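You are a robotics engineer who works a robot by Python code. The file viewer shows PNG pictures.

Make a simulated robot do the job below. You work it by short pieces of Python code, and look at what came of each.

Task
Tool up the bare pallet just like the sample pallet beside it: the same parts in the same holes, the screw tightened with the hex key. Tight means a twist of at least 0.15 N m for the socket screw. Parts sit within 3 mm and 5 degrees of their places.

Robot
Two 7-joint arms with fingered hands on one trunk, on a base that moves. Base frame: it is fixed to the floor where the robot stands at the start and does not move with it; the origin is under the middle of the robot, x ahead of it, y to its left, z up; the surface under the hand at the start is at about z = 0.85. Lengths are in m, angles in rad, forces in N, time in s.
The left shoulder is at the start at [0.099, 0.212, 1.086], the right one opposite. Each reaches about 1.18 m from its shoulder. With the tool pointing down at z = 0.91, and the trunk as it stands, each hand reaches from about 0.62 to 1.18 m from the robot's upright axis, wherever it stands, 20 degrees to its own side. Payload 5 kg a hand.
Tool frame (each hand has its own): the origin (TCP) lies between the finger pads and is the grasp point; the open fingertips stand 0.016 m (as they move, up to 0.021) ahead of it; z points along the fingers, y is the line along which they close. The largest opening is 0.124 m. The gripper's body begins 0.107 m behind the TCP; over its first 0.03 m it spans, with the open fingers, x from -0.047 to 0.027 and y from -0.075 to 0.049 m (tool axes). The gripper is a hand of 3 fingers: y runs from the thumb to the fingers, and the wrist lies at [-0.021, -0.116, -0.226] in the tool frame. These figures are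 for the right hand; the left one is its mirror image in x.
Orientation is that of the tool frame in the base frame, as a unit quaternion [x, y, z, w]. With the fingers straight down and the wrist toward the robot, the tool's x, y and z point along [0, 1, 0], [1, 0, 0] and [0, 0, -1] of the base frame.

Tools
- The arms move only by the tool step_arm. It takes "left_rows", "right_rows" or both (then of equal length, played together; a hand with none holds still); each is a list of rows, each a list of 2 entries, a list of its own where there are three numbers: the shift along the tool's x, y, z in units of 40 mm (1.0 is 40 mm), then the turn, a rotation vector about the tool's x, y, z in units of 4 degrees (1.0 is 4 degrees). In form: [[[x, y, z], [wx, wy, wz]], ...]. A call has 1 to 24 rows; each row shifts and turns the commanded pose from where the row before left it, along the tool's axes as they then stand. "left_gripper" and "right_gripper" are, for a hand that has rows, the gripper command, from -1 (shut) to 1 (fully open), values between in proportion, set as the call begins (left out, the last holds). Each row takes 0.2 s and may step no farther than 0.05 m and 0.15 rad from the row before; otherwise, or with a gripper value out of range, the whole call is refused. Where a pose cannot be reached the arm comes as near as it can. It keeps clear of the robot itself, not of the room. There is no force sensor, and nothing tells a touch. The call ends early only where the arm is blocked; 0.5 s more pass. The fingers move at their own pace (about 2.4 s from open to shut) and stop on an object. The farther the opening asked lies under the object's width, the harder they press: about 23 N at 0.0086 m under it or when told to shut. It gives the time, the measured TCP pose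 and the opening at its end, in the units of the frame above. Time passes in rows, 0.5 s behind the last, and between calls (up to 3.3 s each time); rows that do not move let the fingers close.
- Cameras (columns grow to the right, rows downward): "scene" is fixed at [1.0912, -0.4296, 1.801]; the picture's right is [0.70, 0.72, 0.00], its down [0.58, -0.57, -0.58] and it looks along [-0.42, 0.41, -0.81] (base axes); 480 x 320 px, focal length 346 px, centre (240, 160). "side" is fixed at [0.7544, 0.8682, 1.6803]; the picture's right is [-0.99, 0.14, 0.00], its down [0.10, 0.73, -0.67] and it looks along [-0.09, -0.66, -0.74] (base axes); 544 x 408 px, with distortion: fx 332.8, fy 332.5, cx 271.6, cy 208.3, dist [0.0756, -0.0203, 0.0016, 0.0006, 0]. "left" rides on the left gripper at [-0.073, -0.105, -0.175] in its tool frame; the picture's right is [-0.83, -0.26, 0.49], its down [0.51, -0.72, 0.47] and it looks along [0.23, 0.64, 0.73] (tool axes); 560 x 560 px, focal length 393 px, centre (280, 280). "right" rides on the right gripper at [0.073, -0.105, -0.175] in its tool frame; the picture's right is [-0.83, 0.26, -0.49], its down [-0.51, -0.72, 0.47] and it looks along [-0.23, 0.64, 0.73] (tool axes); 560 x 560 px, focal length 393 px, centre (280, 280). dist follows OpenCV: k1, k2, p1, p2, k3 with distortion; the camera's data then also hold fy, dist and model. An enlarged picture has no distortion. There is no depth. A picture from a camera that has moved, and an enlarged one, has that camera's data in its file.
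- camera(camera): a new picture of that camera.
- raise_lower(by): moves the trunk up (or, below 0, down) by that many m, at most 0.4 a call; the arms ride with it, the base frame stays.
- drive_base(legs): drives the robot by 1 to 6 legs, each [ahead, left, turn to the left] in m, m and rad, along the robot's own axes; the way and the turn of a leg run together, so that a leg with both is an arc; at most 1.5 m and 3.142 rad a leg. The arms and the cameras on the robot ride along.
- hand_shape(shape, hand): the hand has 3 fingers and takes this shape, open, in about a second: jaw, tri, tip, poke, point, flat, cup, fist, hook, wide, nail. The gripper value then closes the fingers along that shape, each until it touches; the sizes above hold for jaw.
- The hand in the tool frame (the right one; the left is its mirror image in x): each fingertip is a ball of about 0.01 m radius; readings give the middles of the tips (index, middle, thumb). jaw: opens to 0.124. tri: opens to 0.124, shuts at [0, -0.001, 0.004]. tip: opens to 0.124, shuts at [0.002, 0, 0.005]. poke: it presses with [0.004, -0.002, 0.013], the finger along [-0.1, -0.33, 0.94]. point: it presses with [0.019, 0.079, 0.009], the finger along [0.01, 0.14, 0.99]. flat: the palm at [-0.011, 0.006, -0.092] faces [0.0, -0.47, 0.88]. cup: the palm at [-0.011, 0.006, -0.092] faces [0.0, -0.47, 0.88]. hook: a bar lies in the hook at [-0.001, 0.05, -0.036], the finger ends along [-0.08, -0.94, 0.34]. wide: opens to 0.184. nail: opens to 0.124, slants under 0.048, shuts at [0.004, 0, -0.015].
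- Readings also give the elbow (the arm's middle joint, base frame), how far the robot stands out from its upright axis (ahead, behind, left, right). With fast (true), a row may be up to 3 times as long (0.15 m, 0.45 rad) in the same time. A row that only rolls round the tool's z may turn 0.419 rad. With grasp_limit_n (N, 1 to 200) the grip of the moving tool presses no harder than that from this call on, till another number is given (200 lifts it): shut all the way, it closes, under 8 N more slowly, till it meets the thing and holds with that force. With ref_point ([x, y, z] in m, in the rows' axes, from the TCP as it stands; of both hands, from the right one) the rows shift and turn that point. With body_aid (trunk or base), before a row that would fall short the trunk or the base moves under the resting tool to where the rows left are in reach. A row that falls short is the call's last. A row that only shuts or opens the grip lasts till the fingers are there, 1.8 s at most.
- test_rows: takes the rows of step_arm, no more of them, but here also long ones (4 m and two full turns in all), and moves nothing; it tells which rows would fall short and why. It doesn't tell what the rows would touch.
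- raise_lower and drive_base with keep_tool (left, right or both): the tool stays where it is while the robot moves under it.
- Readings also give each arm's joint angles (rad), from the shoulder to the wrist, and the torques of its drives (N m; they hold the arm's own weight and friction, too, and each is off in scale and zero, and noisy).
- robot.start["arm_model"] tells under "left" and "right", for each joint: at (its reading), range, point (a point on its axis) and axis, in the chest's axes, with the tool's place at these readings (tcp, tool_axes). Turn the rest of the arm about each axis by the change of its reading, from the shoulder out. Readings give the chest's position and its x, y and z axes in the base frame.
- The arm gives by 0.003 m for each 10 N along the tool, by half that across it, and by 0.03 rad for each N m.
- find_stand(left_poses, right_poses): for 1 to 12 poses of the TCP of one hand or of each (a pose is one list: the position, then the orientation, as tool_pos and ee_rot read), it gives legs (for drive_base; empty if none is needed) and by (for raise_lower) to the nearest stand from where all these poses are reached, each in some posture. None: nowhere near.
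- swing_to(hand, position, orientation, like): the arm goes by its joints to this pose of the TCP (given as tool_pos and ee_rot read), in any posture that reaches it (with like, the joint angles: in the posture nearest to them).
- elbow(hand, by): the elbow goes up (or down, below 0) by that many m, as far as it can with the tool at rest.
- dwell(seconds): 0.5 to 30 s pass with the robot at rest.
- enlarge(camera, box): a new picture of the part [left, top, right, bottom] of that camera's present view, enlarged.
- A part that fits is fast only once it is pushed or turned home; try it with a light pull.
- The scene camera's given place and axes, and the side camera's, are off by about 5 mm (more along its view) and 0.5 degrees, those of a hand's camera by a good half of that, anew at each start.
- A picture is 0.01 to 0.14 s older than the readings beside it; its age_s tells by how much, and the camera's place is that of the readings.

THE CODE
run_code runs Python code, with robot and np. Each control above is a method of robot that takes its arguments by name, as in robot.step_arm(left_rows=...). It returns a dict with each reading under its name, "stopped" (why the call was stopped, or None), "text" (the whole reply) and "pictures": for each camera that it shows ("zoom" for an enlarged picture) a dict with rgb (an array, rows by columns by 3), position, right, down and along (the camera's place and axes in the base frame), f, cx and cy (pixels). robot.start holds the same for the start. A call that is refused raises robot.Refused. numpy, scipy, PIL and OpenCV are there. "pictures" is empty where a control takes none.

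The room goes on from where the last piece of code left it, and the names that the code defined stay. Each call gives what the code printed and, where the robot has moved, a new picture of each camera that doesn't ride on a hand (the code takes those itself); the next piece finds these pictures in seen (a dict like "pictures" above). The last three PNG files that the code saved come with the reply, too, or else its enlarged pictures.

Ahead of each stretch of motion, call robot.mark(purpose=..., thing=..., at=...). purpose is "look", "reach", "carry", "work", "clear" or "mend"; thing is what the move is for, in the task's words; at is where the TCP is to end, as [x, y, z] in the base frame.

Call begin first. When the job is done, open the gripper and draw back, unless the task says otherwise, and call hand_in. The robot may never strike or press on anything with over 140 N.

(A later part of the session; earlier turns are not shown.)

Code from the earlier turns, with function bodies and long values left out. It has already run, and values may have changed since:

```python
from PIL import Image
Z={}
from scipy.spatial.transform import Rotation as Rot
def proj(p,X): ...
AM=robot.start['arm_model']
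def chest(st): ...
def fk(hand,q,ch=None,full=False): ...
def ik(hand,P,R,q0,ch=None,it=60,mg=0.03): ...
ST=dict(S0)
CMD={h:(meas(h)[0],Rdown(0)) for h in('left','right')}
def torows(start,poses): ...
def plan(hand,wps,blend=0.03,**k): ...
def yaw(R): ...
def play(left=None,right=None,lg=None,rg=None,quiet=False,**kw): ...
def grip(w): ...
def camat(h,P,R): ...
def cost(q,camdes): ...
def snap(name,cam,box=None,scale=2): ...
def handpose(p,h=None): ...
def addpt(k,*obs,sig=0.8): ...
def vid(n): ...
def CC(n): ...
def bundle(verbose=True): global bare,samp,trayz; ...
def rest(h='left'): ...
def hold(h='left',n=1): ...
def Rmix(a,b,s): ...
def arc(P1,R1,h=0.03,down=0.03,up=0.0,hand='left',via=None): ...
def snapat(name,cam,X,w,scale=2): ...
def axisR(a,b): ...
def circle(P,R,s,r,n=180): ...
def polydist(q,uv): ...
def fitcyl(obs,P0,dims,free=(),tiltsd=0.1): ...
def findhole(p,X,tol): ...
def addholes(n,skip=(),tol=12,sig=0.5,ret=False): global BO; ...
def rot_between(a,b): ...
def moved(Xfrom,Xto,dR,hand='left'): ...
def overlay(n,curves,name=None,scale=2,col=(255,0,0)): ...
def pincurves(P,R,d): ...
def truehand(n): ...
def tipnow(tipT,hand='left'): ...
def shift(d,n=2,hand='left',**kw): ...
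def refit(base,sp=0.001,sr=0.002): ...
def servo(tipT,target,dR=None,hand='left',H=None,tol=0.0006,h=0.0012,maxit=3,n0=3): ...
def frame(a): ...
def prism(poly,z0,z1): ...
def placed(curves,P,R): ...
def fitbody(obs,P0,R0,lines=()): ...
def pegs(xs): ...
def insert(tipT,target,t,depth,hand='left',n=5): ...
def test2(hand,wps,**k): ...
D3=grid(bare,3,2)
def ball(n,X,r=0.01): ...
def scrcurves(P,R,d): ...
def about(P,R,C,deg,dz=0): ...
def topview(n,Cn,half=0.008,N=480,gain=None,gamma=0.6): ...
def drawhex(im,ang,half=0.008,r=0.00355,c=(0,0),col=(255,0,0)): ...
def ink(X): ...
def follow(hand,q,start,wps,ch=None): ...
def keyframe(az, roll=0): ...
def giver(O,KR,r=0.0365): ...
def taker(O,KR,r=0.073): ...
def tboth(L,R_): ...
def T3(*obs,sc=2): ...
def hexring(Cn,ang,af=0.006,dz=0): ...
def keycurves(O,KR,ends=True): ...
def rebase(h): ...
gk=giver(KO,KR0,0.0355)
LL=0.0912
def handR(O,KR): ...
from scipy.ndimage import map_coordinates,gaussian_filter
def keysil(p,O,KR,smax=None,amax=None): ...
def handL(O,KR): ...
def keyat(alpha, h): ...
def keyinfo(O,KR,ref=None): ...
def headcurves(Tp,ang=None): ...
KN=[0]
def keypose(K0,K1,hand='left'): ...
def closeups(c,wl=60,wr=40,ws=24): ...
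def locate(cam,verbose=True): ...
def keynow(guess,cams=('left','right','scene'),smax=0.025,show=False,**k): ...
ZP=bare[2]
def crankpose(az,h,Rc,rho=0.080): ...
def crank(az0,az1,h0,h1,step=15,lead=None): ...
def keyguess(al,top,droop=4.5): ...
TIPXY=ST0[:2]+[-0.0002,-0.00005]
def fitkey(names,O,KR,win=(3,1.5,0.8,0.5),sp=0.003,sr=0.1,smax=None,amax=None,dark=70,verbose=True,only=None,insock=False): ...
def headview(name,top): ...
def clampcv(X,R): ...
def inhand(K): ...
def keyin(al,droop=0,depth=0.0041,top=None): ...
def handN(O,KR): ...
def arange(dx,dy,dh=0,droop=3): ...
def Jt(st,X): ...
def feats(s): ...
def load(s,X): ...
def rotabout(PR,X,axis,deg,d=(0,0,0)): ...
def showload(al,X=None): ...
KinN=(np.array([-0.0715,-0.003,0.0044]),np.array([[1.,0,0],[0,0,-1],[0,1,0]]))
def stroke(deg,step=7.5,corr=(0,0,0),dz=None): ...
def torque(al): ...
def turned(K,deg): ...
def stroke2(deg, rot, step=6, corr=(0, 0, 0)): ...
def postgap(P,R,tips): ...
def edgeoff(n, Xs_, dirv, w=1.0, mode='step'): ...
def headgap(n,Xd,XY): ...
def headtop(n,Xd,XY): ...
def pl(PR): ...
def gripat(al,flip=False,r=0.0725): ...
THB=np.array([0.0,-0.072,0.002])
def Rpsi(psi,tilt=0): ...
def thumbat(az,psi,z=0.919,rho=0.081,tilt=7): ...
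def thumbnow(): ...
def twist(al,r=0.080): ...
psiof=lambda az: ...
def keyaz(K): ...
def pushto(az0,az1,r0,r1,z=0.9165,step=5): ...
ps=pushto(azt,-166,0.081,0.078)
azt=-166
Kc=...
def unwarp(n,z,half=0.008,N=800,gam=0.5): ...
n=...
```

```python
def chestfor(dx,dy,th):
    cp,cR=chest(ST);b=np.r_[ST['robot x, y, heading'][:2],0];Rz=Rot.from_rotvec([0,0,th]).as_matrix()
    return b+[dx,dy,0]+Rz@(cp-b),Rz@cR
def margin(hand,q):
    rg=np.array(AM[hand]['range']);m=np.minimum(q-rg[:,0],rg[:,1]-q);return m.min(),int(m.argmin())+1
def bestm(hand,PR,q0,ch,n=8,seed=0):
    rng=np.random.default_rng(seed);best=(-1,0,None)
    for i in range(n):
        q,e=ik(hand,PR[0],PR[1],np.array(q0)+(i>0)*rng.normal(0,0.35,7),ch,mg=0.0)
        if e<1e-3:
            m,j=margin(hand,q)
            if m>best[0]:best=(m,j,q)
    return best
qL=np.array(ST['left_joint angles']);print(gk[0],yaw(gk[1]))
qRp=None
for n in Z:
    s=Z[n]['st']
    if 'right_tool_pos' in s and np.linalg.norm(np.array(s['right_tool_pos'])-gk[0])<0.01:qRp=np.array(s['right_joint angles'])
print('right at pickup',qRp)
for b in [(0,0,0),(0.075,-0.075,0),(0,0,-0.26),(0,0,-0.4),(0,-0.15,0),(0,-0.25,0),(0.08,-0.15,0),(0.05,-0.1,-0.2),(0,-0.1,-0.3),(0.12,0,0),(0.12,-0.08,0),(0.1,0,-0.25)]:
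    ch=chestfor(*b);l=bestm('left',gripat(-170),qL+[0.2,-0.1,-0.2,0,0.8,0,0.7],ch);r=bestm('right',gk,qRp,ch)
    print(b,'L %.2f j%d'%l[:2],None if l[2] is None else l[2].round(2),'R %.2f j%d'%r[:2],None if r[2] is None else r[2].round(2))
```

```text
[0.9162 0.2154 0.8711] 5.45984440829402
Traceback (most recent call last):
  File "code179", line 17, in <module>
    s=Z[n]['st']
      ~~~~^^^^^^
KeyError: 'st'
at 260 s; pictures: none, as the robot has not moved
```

```python
for n in Z:
    s=Z[n].get('st',{})
    if 'right_tool_pos' in s and np.linalg.norm(np.array(s['right_tool_pos'])-gk[0])<0.01:qRp=np.array(s['right_joint angles'])
print('right at pickup',qRp)
for b in [(0,0,0),(0.075,-0.075,0),(0,0,-0.26),(0,0,-0.4),(0,-0.15,0),(0,-0.25,0),(0.08,-0.15,0),(0.05,-0.1,-0.2),(0,-0.1,-0.3),(0.12,0,0),(0.12,-0.08,0),(0.1,0,-0.25)]:
    ch=chestfor(*b);l=bestm('left',gripat(-170),qL+[0.2,-0.1,-0.2,0,0.8,0,0.7],ch);r=bestm('right',gk,qRp,ch)
    print(b,'L %.2f j%d'%l[:2],None if l[2] is None else l[2].round(2),'R %.2f j%d'%r[:2],None if r[2] is None else r[2].round(2))
```

```text
right at pickup [ 2.019  0.019 -1.25   1.169 -2.402  1.417 -2.166]
(0, 0, 0) L 0.03 j7 [ 2.67 -0.37 -2.08  1.11  2.21 -1.88  2.98] R 0.55 j2 [ 2.27  0.15 -1.64  1.61 -2.15  1.4  -1.7 ]
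(0.075, -0.075, 0) L 0.00 j7 [ 2.96 -0.3  -2.23  1.53  2.46 -1.59  3.  ] R 0.41 j2 [ 2.25  0.01 -1.61  1.65 -2.17  1.51 -1.57]
(0, 0, -0.26) L 0.02 j7 [ 2.84 -0.16 -2.37  1.35  2.43 -1.68  2.98] R 0.22 j2 [ 2.28 -0.18 -1.64  1.41 -2.11  1.31 -1.81]
(0, 0, -0.4) L 0.02 j7 [ 2.9  -0.04 -2.5   1.47  2.48 -1.61  2.99] R 0.05 j2 [ 2.16 -0.35 -1.52  1.3  -2.22  1.37 -1.94]
(0, -0.15, 0) L 0.02 j7 [ 2.82 -0.11 -2.19  1.51  2.22 -1.7   2.98] R 0.23 j2 [ 2.25 -0.17 -1.62  1.27 -2.14  1.4  -1.74]
(0, -0.25, 0) L 0.02 j7 [ 2.84  0.08 -2.21  1.7   2.13 -1.67  2.98] R -1.00 j0 None
(0.08, -0.15, 0) L -1.00 j0 None R 0.26 j2 [ 2.25 -0.14 -1.6   1.48 -2.17  1.51 -1.59]
(0.05, -0.1, -0.2) L -1.00 j0 None R 0.11 j2 [ 2.17 -0.29 -1.53  1.38 -2.24  1.48 -1.76]
(0, -0.1, -0.3) L 0.01 j7 [ 2.95  0.03 -2.46  1.63  2.39 -1.57  2.99] R -1.00 j0 None
(0.12, 0, 0) L -1.00 j0 None R 0.54 j6 [ 2.38  0.16 -1.72  1.9  -2.09  1.46 -1.43]
(0.12, -0.08, 0) L -1.00 j0 None R 0.40 j2 [ 2.25  0.   -1.6   1.73 -2.17  1.58 -1.5 ]
(0.1, 0, -0.25) L -1.00 j0 None R 0.28 j2 [ 2.27 -0.12 -1.62  1.69 -2.15  1.46 -1.62]
at 260 s; pictures: none, as the robot has not moved
```

```python
def nullsweep(hand,PR,q0,ch):
    rg=np.array(AM[hand]['range']);keep=AM[hand]['range'];AM[hand]['range']=[[-9,9]]*7
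    try:
        q,e=ik(hand,PR[0],PR[1],q0,ch,mg=0);out=[]
        if e>1e-3:return []
        for sg in(1,-1):
            qq=q.copy();prev=None
            for i in range(25):
                p,r,pts,axs=fk(hand,qq,ch,True);J=np.r_[np.cross(axs,p-pts).T,axs.T];v=np.linalg.svd(J)[2][-1]
                v=v*(np.sign(v@prev) if prev is not None else sg);prev=v
                qq,e=ik(hand,PR[0],PR[1],qq+0.08*v,ch,it=6,mg=0);m=np.minimum(qq-rg[:,0],rg[:,1]-qq);out.append((m.min(),int(m.argmin())+1,qq.copy(),pts[3][2]))
    finally:AM[hand]['range']=keep
    return sorted(out,key=lambda t:-t[0])
q0=np.array([2.67,-0.3,-2.08,1.2,2.2,-1.8,2.95])
for al in(-169,-185,-197):
    for b in [(0,0,0),(0,0,-0.26),(0,-0.15,0),(0,-0.3,0),(0,-0.3,0.25),(-0.05,-0.3,0),(0,-0.4,0.2),(0.075,-0.075,0)]:
        o=nullsweep('left',gripat(al),q0,chestfor(*b))
        if o:print(al,b,'%.2f j%d'%o[0][:2],o[0][2].round(2),'elbow z %.2f'%o[0][3])
```

```text
-169 (0, 0, 0) 0.01 j2 [ 2.71 -0.39 -2.13  1.09  2.27 -1.85  2.96] elbow z 1.27
-169 (0, 0, -0.26) 0.07 j1 [ 2.89 -0.22 -2.48  1.34  2.54 -1.63  2.92] elbow z 1.36
-169 (0, -0.15, 0) 0.08 j1 [ 2.89 -0.17 -2.29  1.5   2.33 -1.62  2.92] elbow z 1.36
-169 (0, -0.3, 0) 0.06 j7 [ 2.9   0.14 -2.3   1.77  2.14 -1.61  2.94] elbow z 1.37
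-169 (0, -0.3, 0.25) 0.14 j1 [ 2.83 -0.11 -2.14  1.59  2.11 -1.67  2.86] elbow z 1.34
-169 (-0.05, -0.3, 0) 0.13 j7 [ 2.83  0.14 -2.27  1.63  2.08 -1.67  2.87] elbow z 1.34
-169 (0, -0.4, 0.2) 0.14 j7 [ 2.8   0.16 -2.14  1.75  1.96 -1.71  2.86] elbow z 1.35
-169 (0.075, -0.075, 0) -0.01 j7 [ 2.96 -0.3  -2.23  1.52  2.47 -1.6   3.01] elbow z 1.37
-185 (0, 0, 0) 0.12 j2 [ 2.66 -0.28 -1.99  1.27  2.   -1.86  2.84] elbow z 1.29
-185 (0, 0, -0.26) 0.12 j7 [ 2.82 -0.05 -2.26  1.49  2.19 -1.68  2.88] elbow z 1.34
-185 (0, -0.15, 0) 0.14 j7 [ 2.77 -0.01 -2.08  1.64  1.99 -1.72  2.86] elbow z 1.35
-185 (0, -0.3, 0) 0.17 j1 [ 2.8   0.29 -2.13  1.89  1.85 -1.71  2.83] elbow z 1.35
-185 (0, -0.3, 0.25) 0.25 j1 [ 2.72  0.03 -1.98  1.72  1.81 -1.75  2.74] elbow z 1.33
-185 (-0.05, -0.3, 0) 0.23 j1 [ 2.73  0.29 -2.1   1.75  1.79 -1.76  2.74] elbow z 1.33
-185 (0, -0.4, 0.2) 0.24 j6 [ 2.72  0.29 -2.02  1.86  1.71 -1.76  2.69] elbow z 1.32
-185 (0.075, -0.075, 0) 0.07 j1 [ 2.9  -0.19 -2.11  1.65  2.2  -1.62  2.93] elbow z 1.36
-197 (0, 0, 0) 0.18 j6 [ 2.65 -0.21 -1.94  1.4   1.85 -1.83  2.71] elbow z 1.29
-197 (0, 0, -0.26) 0.19 j7 [ 2.76  0.06 -2.13  1.6   1.96 -1.73  2.81] elbow z 1.34
-197 (0, -0.15, 0) 0.25 j1 [ 2.72  0.08 -2.    1.74  1.81 -1.75  2.74] elbow z 1.33
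-197 (0, -0.3, 0) 0.22 j1 [ 2.75  0.39 -2.05  1.96  1.68 -1.75  2.68] elbow z 1.33
-197 (0, -0.3, 0.25) 0.27 j1 [ 2.69  0.1  -1.94  1.8   1.66 -1.73  2.58] elbow z 1.32
-197 (-0.05, -0.3, 0) 0.25 j1 [ 2.72  0.37 -2.06  1.84  1.64 -1.74  2.58] elbow z 1.32
-197 (0, -0.4, 0.2) 0.26 j6 [ 2.69  0.36 -1.98  1.94  1.56 -1.74  2.52] elbow z 1.31
-197 (0.075, -0.075, 0) 0.14 j7 [ 2.81 -0.09 -2.    1.75  1.97 -1.69  2.86] elbow z 1.36
at 260 s; pictures: none, as the robot has not moved
```

```python
ch=chestfor(0,0,0)
for al in(-169,):
    for rx,ry,rz in [(0,10,0),(0,-10,0),(0,20,0),(0,-20,0),(10,0,0),(-10,0,0),(20,0,0),(-20,0,0),(0,0,8),(0,0,15),(10,-10,0),(10,10,0),(10,0,8),(10,-10,8)]:
        P,R=gripat(al);R2=R@Rot.from_rotvec(np.radians([rx,ry,rz])).as_matrix()
        o=nullsweep('left',(P,R2),q0,ch)
        if o:print(al,(rx,ry,rz),'z axis',R2[:,2].round(2),'psi %.0f'%yaw(R2),'%.2f j%d'%o[0][:2],o[0][2].round(2),'elbow z %.2f'%o[0][3])
for al in (-30,0,30,60,90,120,150,170):
    o=nullsweep('left',gripat(al),np.array([2.4,0.2,-1.7,1.5,1.4,-1.0,np.radians(al)*1.3-0.4]),ch)
    if o:print(al,'%.2f j%d'%o[0][:2],o[0][2].round(2))
```

```text
-169 (0, 10, 0) z axis [-0.17 -0.03 -0.98] psi 101 0.02 j6 [ 2.59 -0.36 -2.03  0.98  2.23 -1.99  2.88] elbow z 1.25
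-169 (0, -10, 0) z axis [ 0.17  0.03 -0.98] psi 101 -0.05 j2 [ 2.83 -0.45 -2.23  1.19  2.31 -1.72  3.04] elbow z 1.31
-169 (0, 20, 0) z axis [-0.34 -0.07 -0.94] psi 101 -0.02 j2 [ 2.62 -0.43 -2.22  0.85  2.48 -2.01  2.67] elbow z 1.23
-169 (0, -20, 0) z axis [ 0.34  0.07 -0.94] psi 101 -0.13 j2 [ 2.95 -0.54 -2.32  1.27  2.35 -1.59  3.12] elbow z 1.34
-169 (10, 0, 0) z axis [ 0.03 -0.17 -0.98] psi 101 0.06 j7 [ 2.82 -0.34 -2.2   1.24  2.4  -1.6   2.94] elbow z 1.32
-169 (-10, 0, 0) z axis [-0.03  0.17 -0.98] psi 101 -0.07 j2 [ 2.61 -0.47 -2.11  0.94  2.17 -2.07  2.93] elbow z 1.24
-169 (20, 0, 0) z axis [ 0.07 -0.34 -0.94] psi 101 0.07 j1 [ 2.9  -0.27 -2.23  1.38  2.47 -1.36  2.93] elbow z 1.36
-169 (-20, 0, 0) z axis [-0.07  0.34 -0.94] psi 101 -0.21 j2 [ 2.59 -0.61 -2.31  0.76  2.22 -2.2   2.78] elbow z 1.21
-169 (0, 0, 8) z axis [-0.  0. -1.] psi 93 0.07 j2 [ 2.63 -0.34 -1.99  1.15  2.07 -1.91  2.92] elbow z 1.27
-169 (0, 0, 15) z axis [-0.  0. -1.] psi 86 0.09 j2 [ 2.62 -0.31 -1.94  1.2   1.96 -1.91  2.85] elbow z 1.27
-169 (10, -10, 0) z axis [ 0.2  -0.14 -0.97] psi 100 -0.02 j7 [ 2.95 -0.41 -2.29  1.33  2.43 -1.46  3.02] elbow z 1.36
-169 (10, 10, 0) z axis [-0.14 -0.2  -0.97] psi 102 0.11 j2 [ 2.69 -0.29 -2.1   1.14  2.37 -1.74  2.87] elbow z 1.28
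-169 (10, 0, 8) z axis [ 0.02 -0.17 -0.98] psi 93 0.11 j7 [ 2.78 -0.29 -2.11  1.28  2.24 -1.62  2.9 ] elbow z 1.31
-169 (10, -10, 8) z axis [ 0.19 -0.15 -0.97] psi 92 0.02 j2 [ 2.94 -0.38 -2.24  1.38  2.31 -1.44  2.96] elbow z 1.36
-30 0.29 j2 [ 2.28 -0.11 -1.58  0.78  2.25 -1.39 -1.24]
0 0.51 j2 [ 2.3   0.11 -1.59  1.16  2.02 -1.05 -0.61]
30 0.65 j2 [ 2.29  0.25 -1.56  1.46  1.53 -0.98  0.2 ]
60 0.69 j2 [ 2.27  0.29 -1.52  1.68  1.13 -1.22  0.94]
90 0.53 j1 [ 2.44  0.22 -1.7   1.77  1.14 -1.45  1.6 ]
120 0.37 j6 [ 2.58  0.05 -1.83  1.7   1.38 -1.64  2.14]
150 0.25 j2 [ 2.68 -0.15 -1.94  1.51  1.74 -1.74  2.55]
170 0.15 j2 [ 2.66 -0.25 -1.97  1.33  1.94 -1.84  2.79]
at 260 s; pictures: none, as the robot has not moved
```

```python
def crop(n,X,w=0.009,N=520,gam=0.6):
    p=CC(n);d=X-p['position'];d/=np.linalg.norm(d);r=np.cross(d,[0,0,1.]);r/=np.linalg.norm(r);u=np.cross(r,d)
    t=np.linspace(-w,w,N);A,B=np.meshgrid(t,-t);q=proj(p,X+A.reshape(-1,1)*r+B.reshape(-1,1)*u)-0.5
    im=np.asarray(Z[n]['rgb']).astype(float);o=np.stack([map_coordinates(im[...,c],[q[:,1],q[:,0]],order=3).reshape(N,N) for c in range(3)],2)
    return (255*np.clip(o/200,0,1)**gam).astype('uint8')
X=np.r_[TIPXY,ZP+0.020]
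Image.fromarray(np.vstack([np.hstack([crop(n,X) for n in ns]) for ns in(['k56r','k57r','k58r'],['k59r','k60r','k61r'])])).save('cr.png')
for rv in [(0,0,0),(5,4,4),(8,6,5)]:
    P,R=gripat(-169);R2=R@Rot.from_rotvec(np.radians(rv)).as_matrix()
    ps=plan('left',[(np.array([0.83,-0.262,0.935]),Rmix(CMD['left'][1],R2,0.5)),(P-[0,0,0.004],R2)],n=14)+[(P+[0,0,z],R2) for z in(0.0,0.01,0.03)]
    print(rv,robot.test_rows(left_rows=torows(CMD['left'],ps))['text'][:500])
```

```text
(0, 0, 0) every row is in reach
left fingertips at the last pose, as now bent (base frame): [[0.797, -0.197, 0.954], [0.773, -0.201, 0.953], [0.816, -0.346, 0.961]]
(5, 4, 4) every row is in reach
left fingertips at the last pose, as now bent (base frame): [[0.801, -0.198, 0.948], [0.778, -0.2, 0.948], [0.811, -0.346, 0.968]]
(8, 6, 5) every row is in reach
left fingertips at the last pose, as now bent (base frame): [[0.802, -0.198, 0.944], [0.778, -0.2, 0.945], [0.81, -0.346, 0.972]]
at 260 s; pictures: scene, side, cr.png
```

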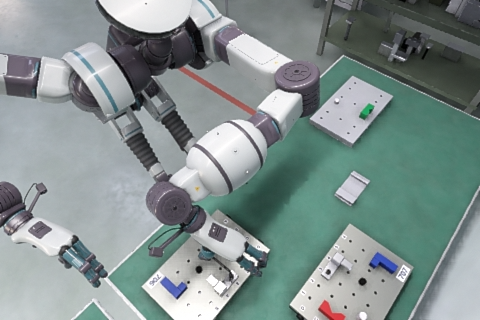

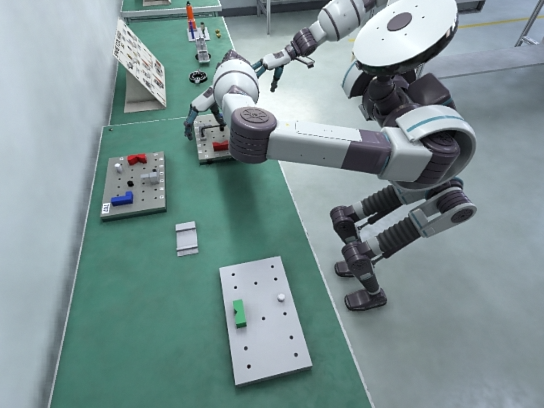

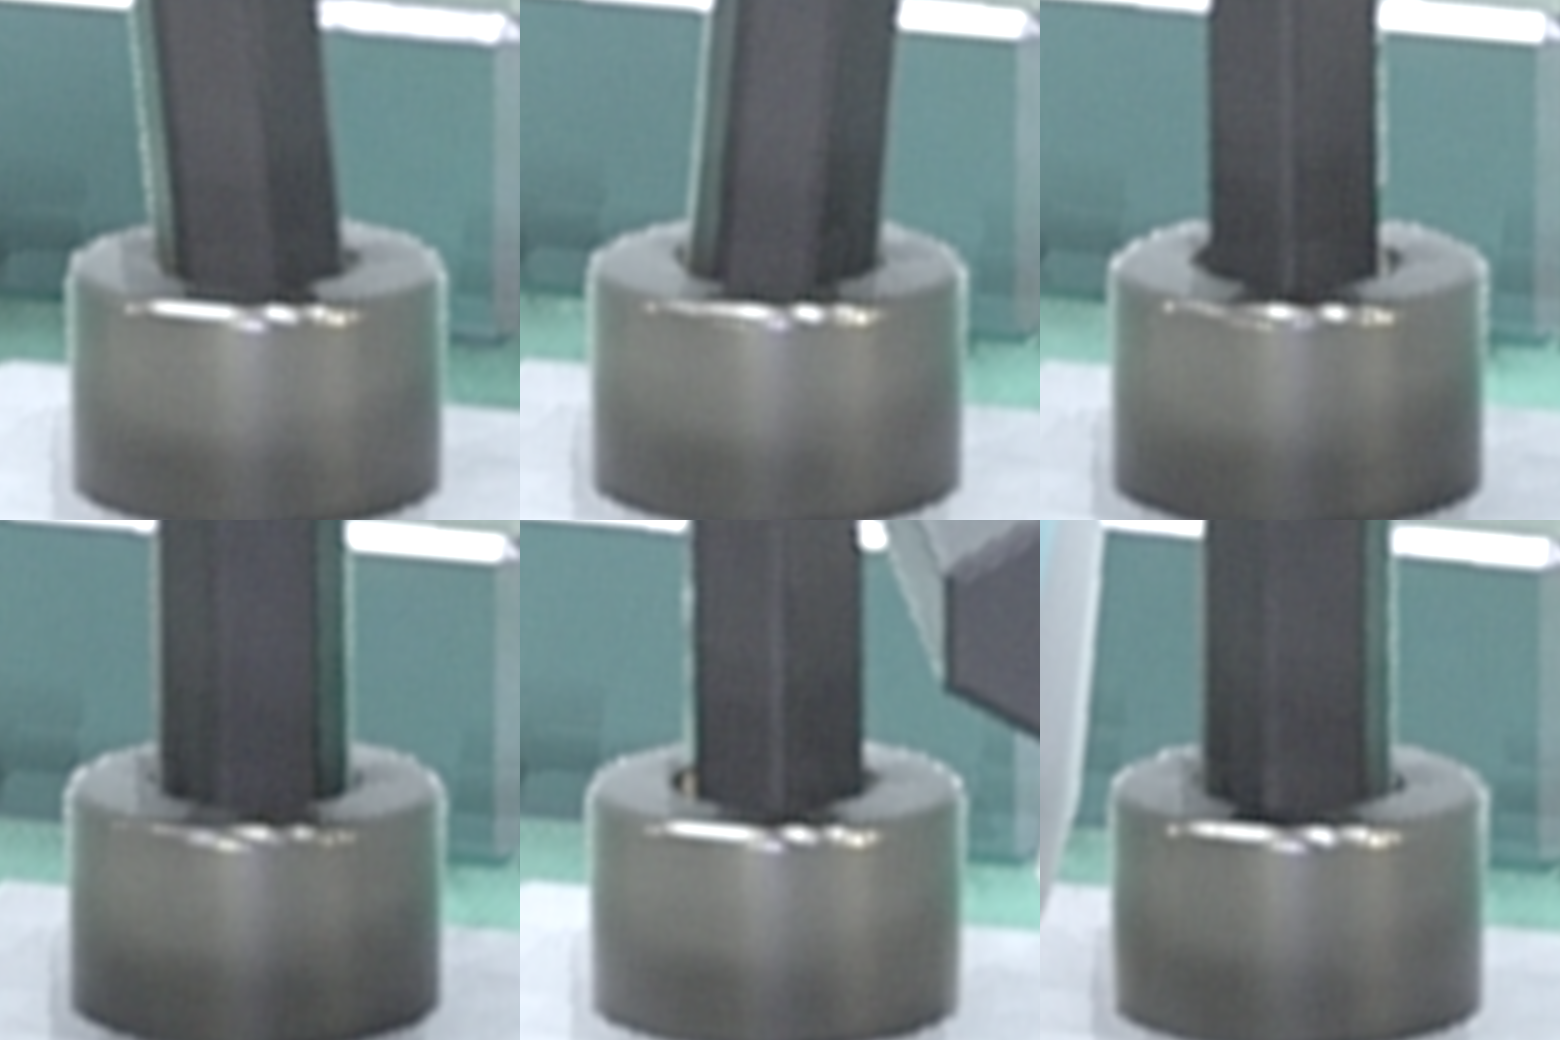

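```python
KinN=(np.array([-0.0715,-0.002,0.0040]),KinN[1])
def gripkey(K,rv=(0,2.5,5)):
    X=K[0]+0.0715*K[1][:,0];R=handN(*K)[1]@Rot.from_rotvec(np.radians(rv)).as_matrix()
    return X-R@[0,-0.002,0.0039],R
Kg=keyin(-169.5,5,depth=0.0040,top=ZP+0.020);end=gripkey(Kg);print(end[0],yaw(end[1]),end[1][:,2])
P,R=CMD['left'];end=(end[0]+[0,0,0.002],end[1])
wps=[(P+[-0.004,-0.022,0.002],Rmix(R,end[1],0.05)),(np.array([0.828,-0.268,0.936]),Rmix(R,end[1],0.5)),end]
ps=plan('left',wps,blend=0.012,n=14)
print(max(np.linalg.norm(Rot.from_matrix(a[1].T@b[1]).as_rotvec()) for a,b in zip([CMD['left']]+ps,ps)))
def segd(X,A,B):
    t=np.clip((X-A)@(B-A)/((B-A)@(B-A)),0,1);return np.linalg.norm(X-A-t*(B-A))
for lag in(0.0,0.27):
  out=[]
  for i,(p,r) in enumerate(ps):
    w=max(0.028,0.124-0.052*(0.2*(i+1)+lag));tips=[p+r@[-0.008,w/2+0.009,0.0045],p+r@[0.016,w/2+0.009,0.0045],p+r@[0,-w/2-0.010,0.003]]
    out.append([round((segd(t,Kg[0],Kg[0]+LL*Kg[1][:,0])-0.0135)*1000) for t in tips]+[(tips[2]*1000).round().tolist()])
  print(out)
print(robot.test_rows(left_rows=torows(CMD['left'],ps+[(end[0]+[0,0,z],end[1]) for z in(-0.004,0.005,0.015,0.04)]))['text'])
```

```text
[ 0.8018 -0.2656  0.9232] 95.51104287497095 [ 0.0426  0.0098 -0.999 ]
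0.09682151482707463
[[45, 51, 2, [803.0, -283.0, 917.0]], [30, 35, 15, [805.0, -296.0, 920.0]], [21, 29, 18, [807.0, -299.0, 922.0]], [13, 26, 20, [809.0, -300.0, 924.0]], [8, 25, 22, [810.0, -301.0, 926.0]], [7, 23, 22, [811.0, -301.0, 929.0]], [7, 21, 21, [812.0, -299.0, 930.0]], [5, 18, 18, [812.0, -296.0, 929.0]], [3, 14, 13, [812.0, -291.0, 928.0]], [5, 13, 11, [810.0, -290.0, 927.0]], [7, 13, 11, [808.0, -290.0, 925.0]], [9, 13, 10, [806.0, -290.0, 923.0]], [10, 13, 9, [805.0, -290.0, 922.0]], [11, 13, 9, [804.0, -289.0, 922.0]]]
[[38, 44, 0, [809.0, -279.0, 918.0]], [23, 29, 12, [811.0, -292.0, 921.0]], [14, 23, 15, [813.0, -294.0, 923.0]], [6, 22, 16, [814.0, -295.0, 925.0]], [3, 20, 17, [815.0, -296.0, 927.0]], [3, 18, 17, [815.0, -295.0, 929.0]], [2, 15, 16, [815.0, -293.0, 931.0]], [1, 12, 12, [815.0, -290.0, 930.0]], [2, 13, 12, [812.0, -290.0, 928.0]], [5, 13, 11, [810.0, -290.0, 927.0]], [7, 13, 11, [808.0, -290.0, 925.0]], [9, 13, 10, [806.0, -290.0, 923.0]], [10, 13, 9, [805.0, -290.0, 922.0]], [11, 13, 9, [804.0, -289.0, 922.0]]]
every row is in reach
left fingertips at the last pose, as now bent (base frame): [[0.802, -0.194, 0.963], [0.778, -0.196, 0.961], [0.806, -0.345, 0.968]]
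at 260 s; pictures: scene, side
```

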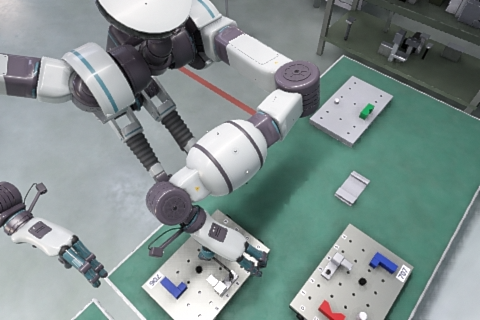

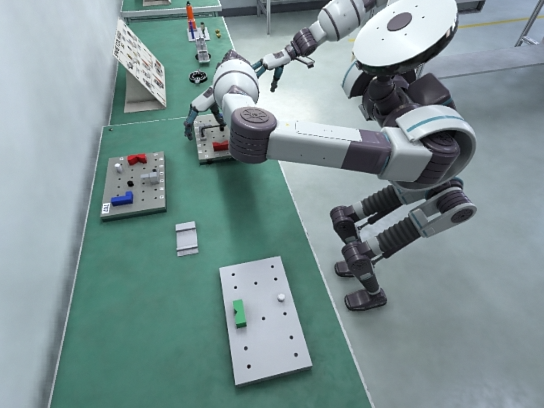

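```python
Sload=dict(ST);P,R=CMD['left']
tg=(P+[-0.003,-0.015,0.001],Rmix(R,end[1],0.04))
robot.mark(purpose='reach',thing='hex key',at=end[0].tolist())
play(left=plan('left',[tg],n=3))
twist(-173,0.085)
Kc=keynow(Kg,insock=True,smax=0.03,cams=('left','right','scene'),show=True,win=(3,1.5,0.8,0.5));thumbnow()
def fat(s):
    P=np.array(s['left_tool_pos']);R=Rot.from_quat(s['left_ee_rot']).as_matrix();return load(s,P+R@THB)[0]
print('loaded minus unloaded: twist %.2f'%(-0.085*(fat(Sload)-fat(ST))@keyframe(-173,90)[:,2]))
```

```text
left [ 0.8577 -0.2531  0.9279] psi 31.9 err mm [-0.6 -0.2 -0.4] deg [ 0.14  0.01 -0.15] grip 0.1224
   tips [[-7.2, 70.6, 4.1], [16.1, 72.2, 4.3], [-0.2, -72.9, 1.7]] q [2.36, -0.089, -1.628, 1.529, 1.077, -1.92, 2.072]
force at thumb a,up,n [-0.8 -1.4  0.4] -> twist -0.03 Nm res [-0.61 -0.52 -0.82 -0.01 -0.16  0.06  0.05]
[('k62l', 39), ('k62r', 3), ('k62s', 49)] med res mm 0.19 shift [ 0.71 -0.89 -0.88] rot [1.6  0.94 0.91] thin [ 0.38  0.17 -0.1 ]
tip-screwtop mm [-0.04 -0.   -9.41] alpha -168.73 droop 4.38 lean(tip toward n) -1.76
thumb r 86.8 az -156.1 z 0.9193 in hand [-0.0002, -0.0729, 0.0017] hand-cmd [-1.5  2.   1.5]
loaded minus unloaded: twist 0.32
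at 263 s; pictures: scene, side, ol.png, or.png, os.png
```

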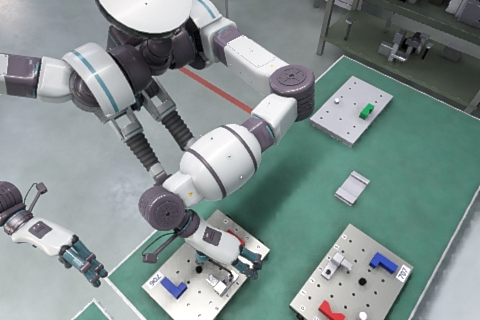

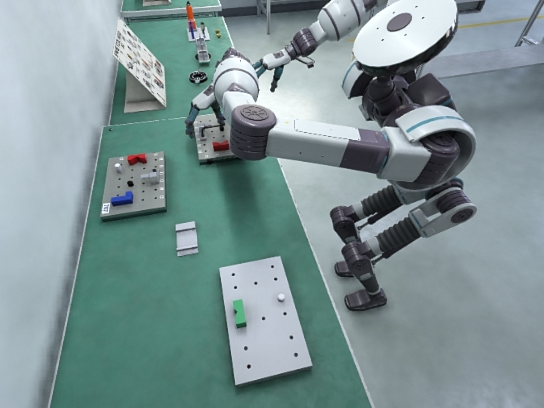

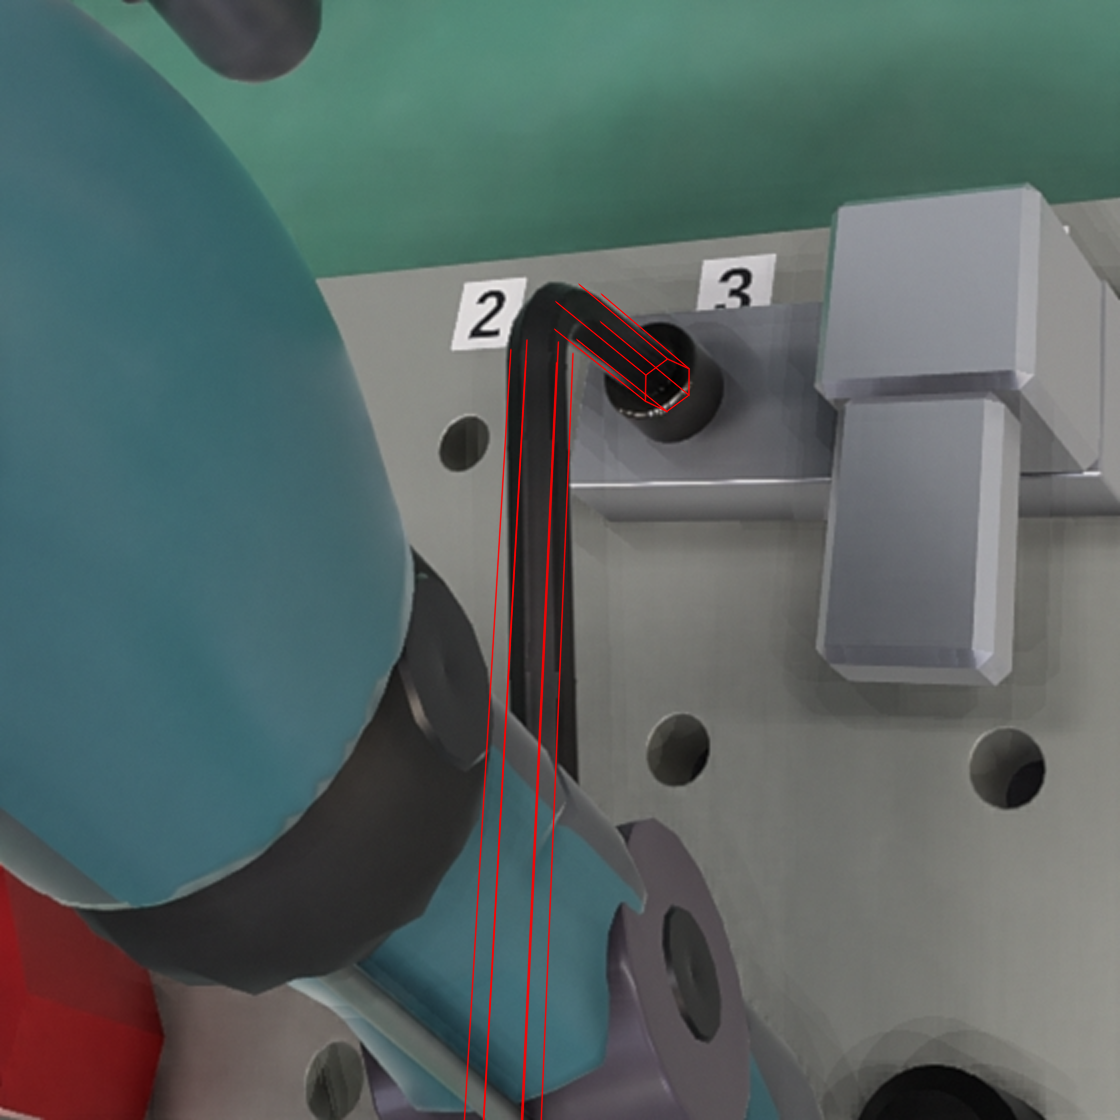

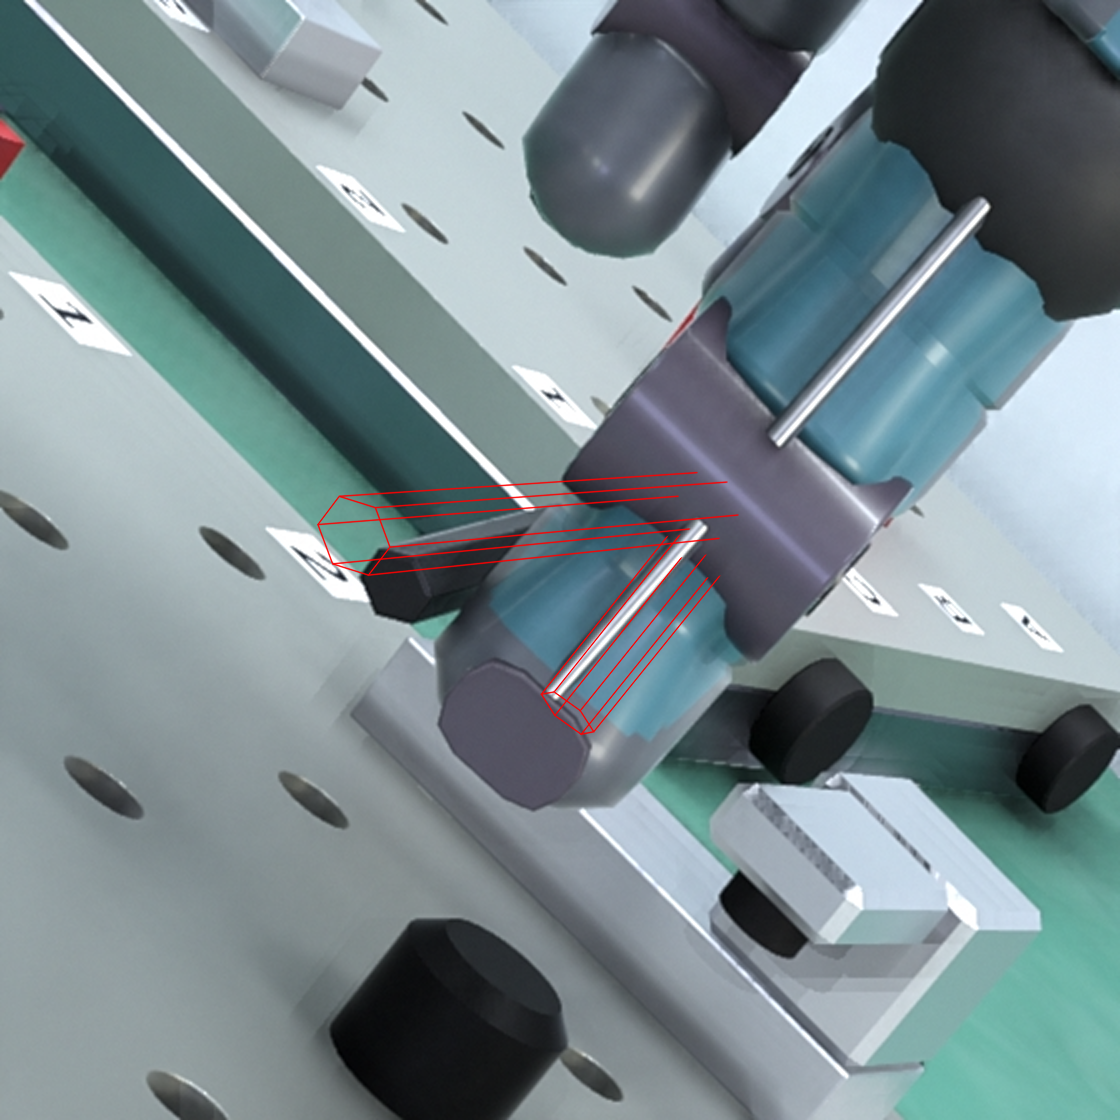

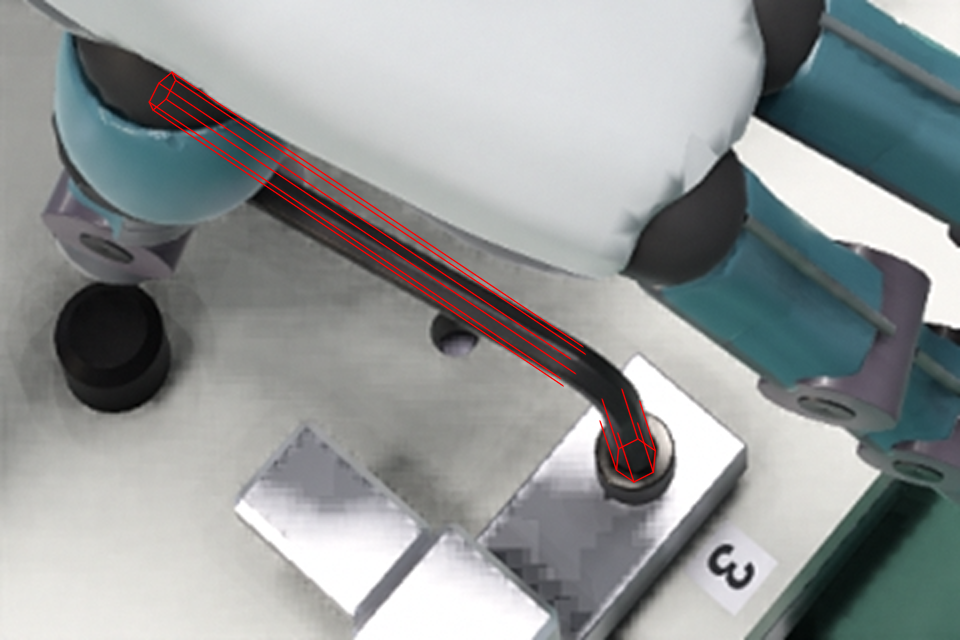

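```python
Kc=fitkey(['k62l','k62r','k62s'],*keyin(-164.5,4.5,depth=0.0040,top=ZP+0.020),win=(2,1,0.6,0.5),smax=0.03,insock=True);keyinfo(*Kc)
t=thumbnow();print('gap thumb-key mm',(segd(t,Kc[0],Kc[0]+LL*Kc[1][:,0])-0.013)*1000)
overlay('k62l',keycurves(*Kc),name='ol');overlay('k62r',keycurves(*Kc),name='or')
snapat('hl3','left',np.r_[TIPXY,ZP+0.020],36,0)
Image.fromarray(np.hstack([unwarp('hl2',ZP+0.020),unwarp('hl3',ZP+0.020)])).save('uw.png')
```

```text
[('k62l', 59), ('k62r', 22), ('k62s', 84)] med res mm 0.02 shift [-0.32  0.18 -0.34] rot [-0.28 -0.84 -0.2 ] thin [0.16 0.13 0.1 ]
tip-screwtop mm [-0.05 -0.04 -8.82] alpha -164.65 droop 5.23 lean(tip toward n) 0.49
thumb r 86.8 az -156.1 z 0.9193 in hand [-0.0002, -0.0729, 0.0017] hand-cmd [-1.5  2.   1.5]
gap thumb-key mm 0.3133599721658782
at 263 s; pictures: ol.png, or.png, uw.png
```

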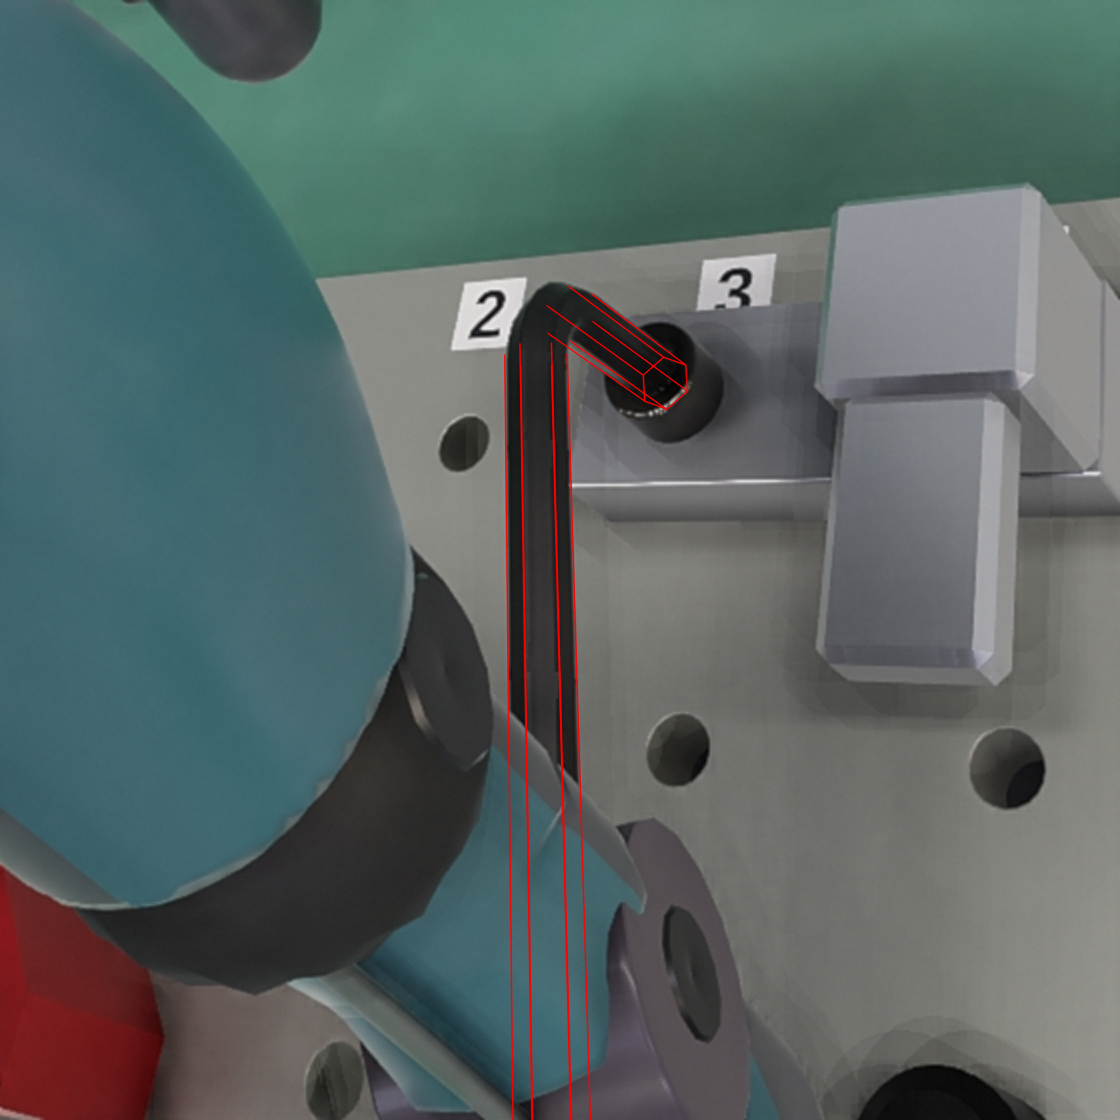

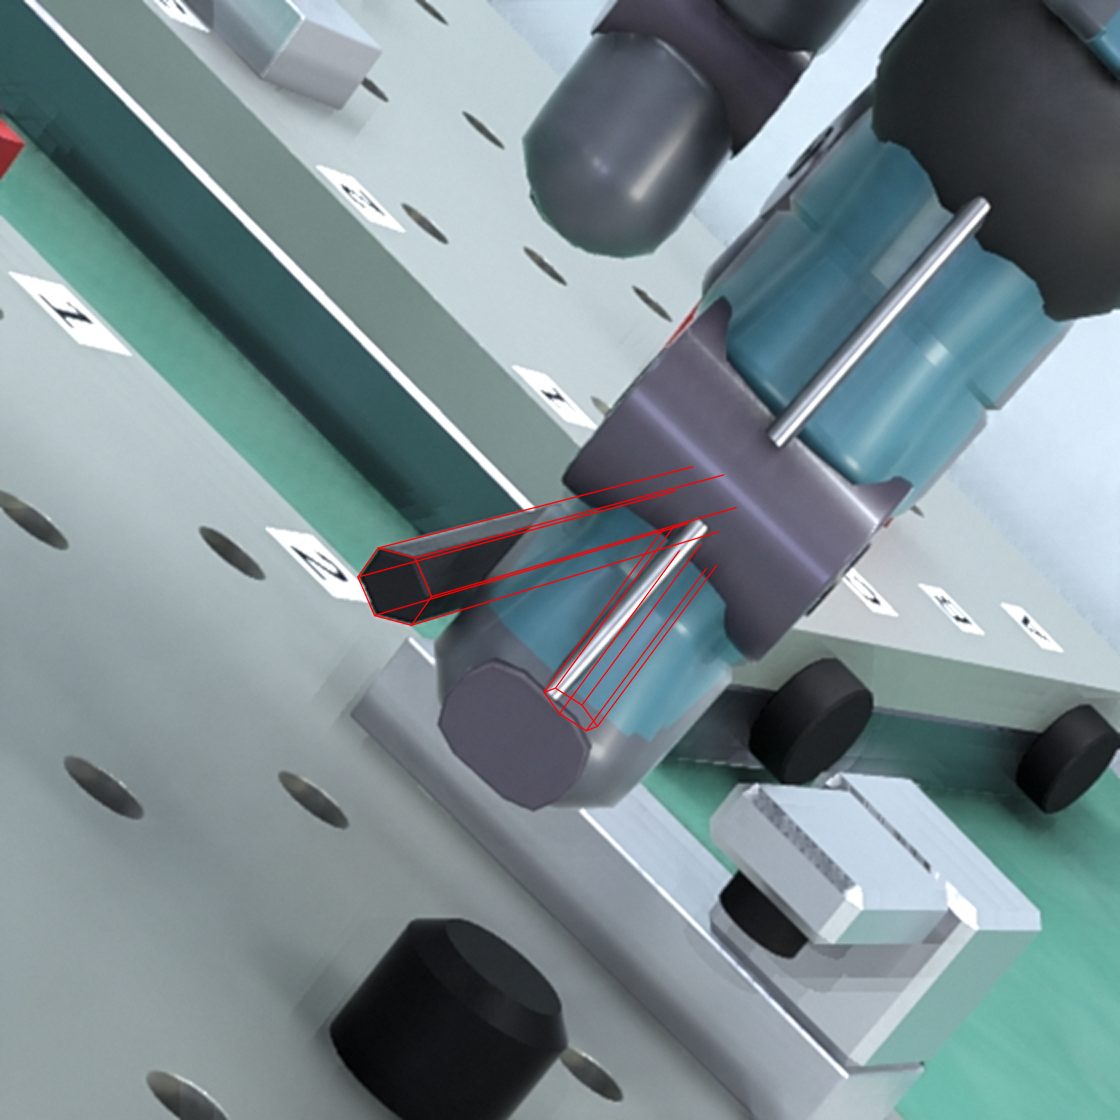

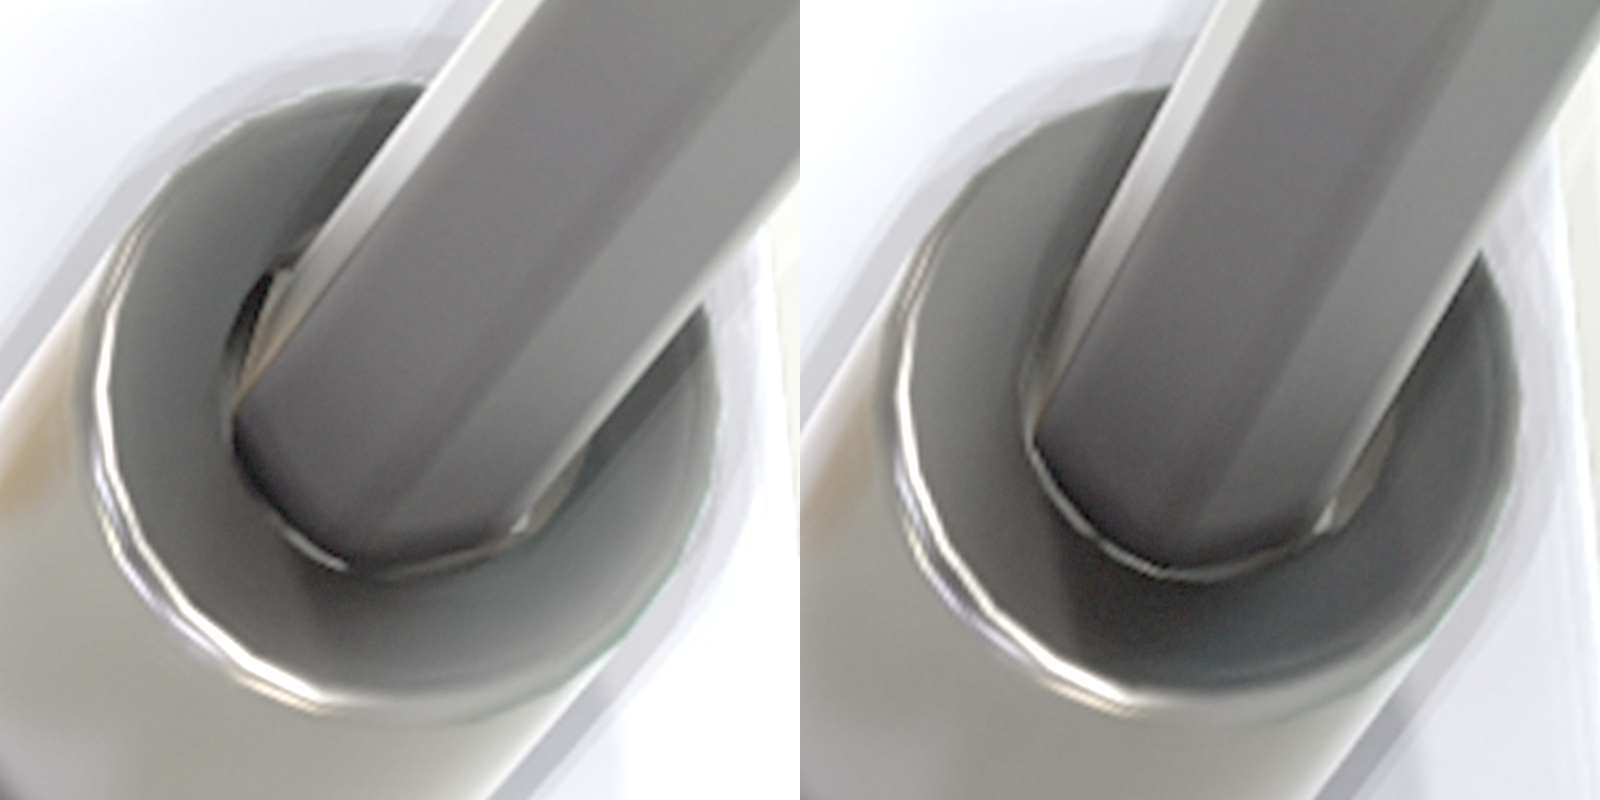

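```python
end=gripkey(Kc,(0,3,6));print(end[0],yaw(end[1]),end[1][:,2])
P,R=CMD['left'];end=(end[0]+[0.0005,-0.001,0.002],end[1])
wps=[(np.array([0.832,-0.266,0.933]),Rmix(R,end[1],0.42)),end]
ps=plan('left',wps,blend=0.012,n=13)
print(max(np.linalg.norm(Rot.from_matrix(a[1].T@b[1]).as_rotvec()) for a,b in zip([CMD['left']]+ps,ps)))
for lag in(0.0,0.27):
  out=[]
  for i,(p,r) in enumerate(ps):
    w=max(0.046,0.124-0.052*(0.2*(i+1)+lag));tips=[p+r@[-0.008,w/2+0.009,0.0045],p+r@[0.016,w/2+0.009,0.0045],p+r@[0,-w/2-0.010,0.003]]
    out.append([round((segd(t,Kc[0],Kc[0]+LL*Kc[1][:,0])-0.0135)*1000) for t in tips]+[(tips[2]*1000).round().tolist()])
  print(out)
print(robot.test_rows(left_rows=torows(CMD['left'],ps+[(end[0]+[0,0,z],end[1]) for z in(-0.004,0.005,0.015,0.04)]))['text'])
o=nullsweep('left',end,q0,chestfor(0,0,0));print(o[0])
```

```text
[ 0.803  -0.2714  0.9225] 99.31388918709068 [ 0.0392  0.0047 -0.9992]
0.1070548555403619
[[40, 46, 3, [802.0, -291.0, 918.0]], [31, 39, 7, [805.0, -294.0, 920.0]], [22, 33, 12, [807.0, -298.0, 922.0]], [15, 31, 15, [809.0, -301.0, 924.0]], [12, 29, 18, [810.0, -303.0, 926.0]], [11, 27, 18, [812.0, -303.0, 927.0]], [10, 24, 16, [813.0, -301.0, 926.0]], [11, 23, 16, [813.0, -300.0, 925.0]], [13, 23, 17, [812.0, -302.0, 924.0]], [15, 23, 18, [811.0, -303.0, 923.0]], [17, 22, 18, [810.0, -304.0, 922.0]], [18, 21, 19, [809.0, -305.0, 922.0]], [18, 21, 19, [809.0, -305.0, 922.0]]]
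[[33, 39, 1, [808.0, -287.0, 919.0]], [24, 33, 4, [810.0, -290.0, 920.0]], [15, 28, 8, [812.0, -293.0, 922.0]], [9, 27, 11, [813.0, -296.0, 924.0]], [7, 25, 13, [814.0, -297.0, 926.0]], [6, 22, 13, [815.0, -296.0, 927.0]], [8, 22, 14, [814.0, -298.0, 926.0]], [11, 23, 16, [813.0, -300.0, 925.0]], [13, 23, 17, [812.0, -302.0, 924.0]], [15, 23, 18, [811.0, -303.0, 923.0]], [17, 22, 18, [810.0, -304.0, 922.0]], [18, 21, 19, [809.0, -305.0, 922.0]], [18, 21, 19, [809.0, -305.0, 922.0]]]
every row is in reach
left fingertips at the last pose, as now bent (base frame): [[0.799, -0.202, 0.962], [0.775, -0.205, 0.96], [0.814, -0.345, 0.964]]
(np.float64(-0.0011454031952160548), 2, array([ 2.7199, -0.4026, -2.1339,  1.1161,  2.2443, -1.8258,  2.9664]), np.float64(1.2763339886159648))
at 263 s; pictures: scene, side
```

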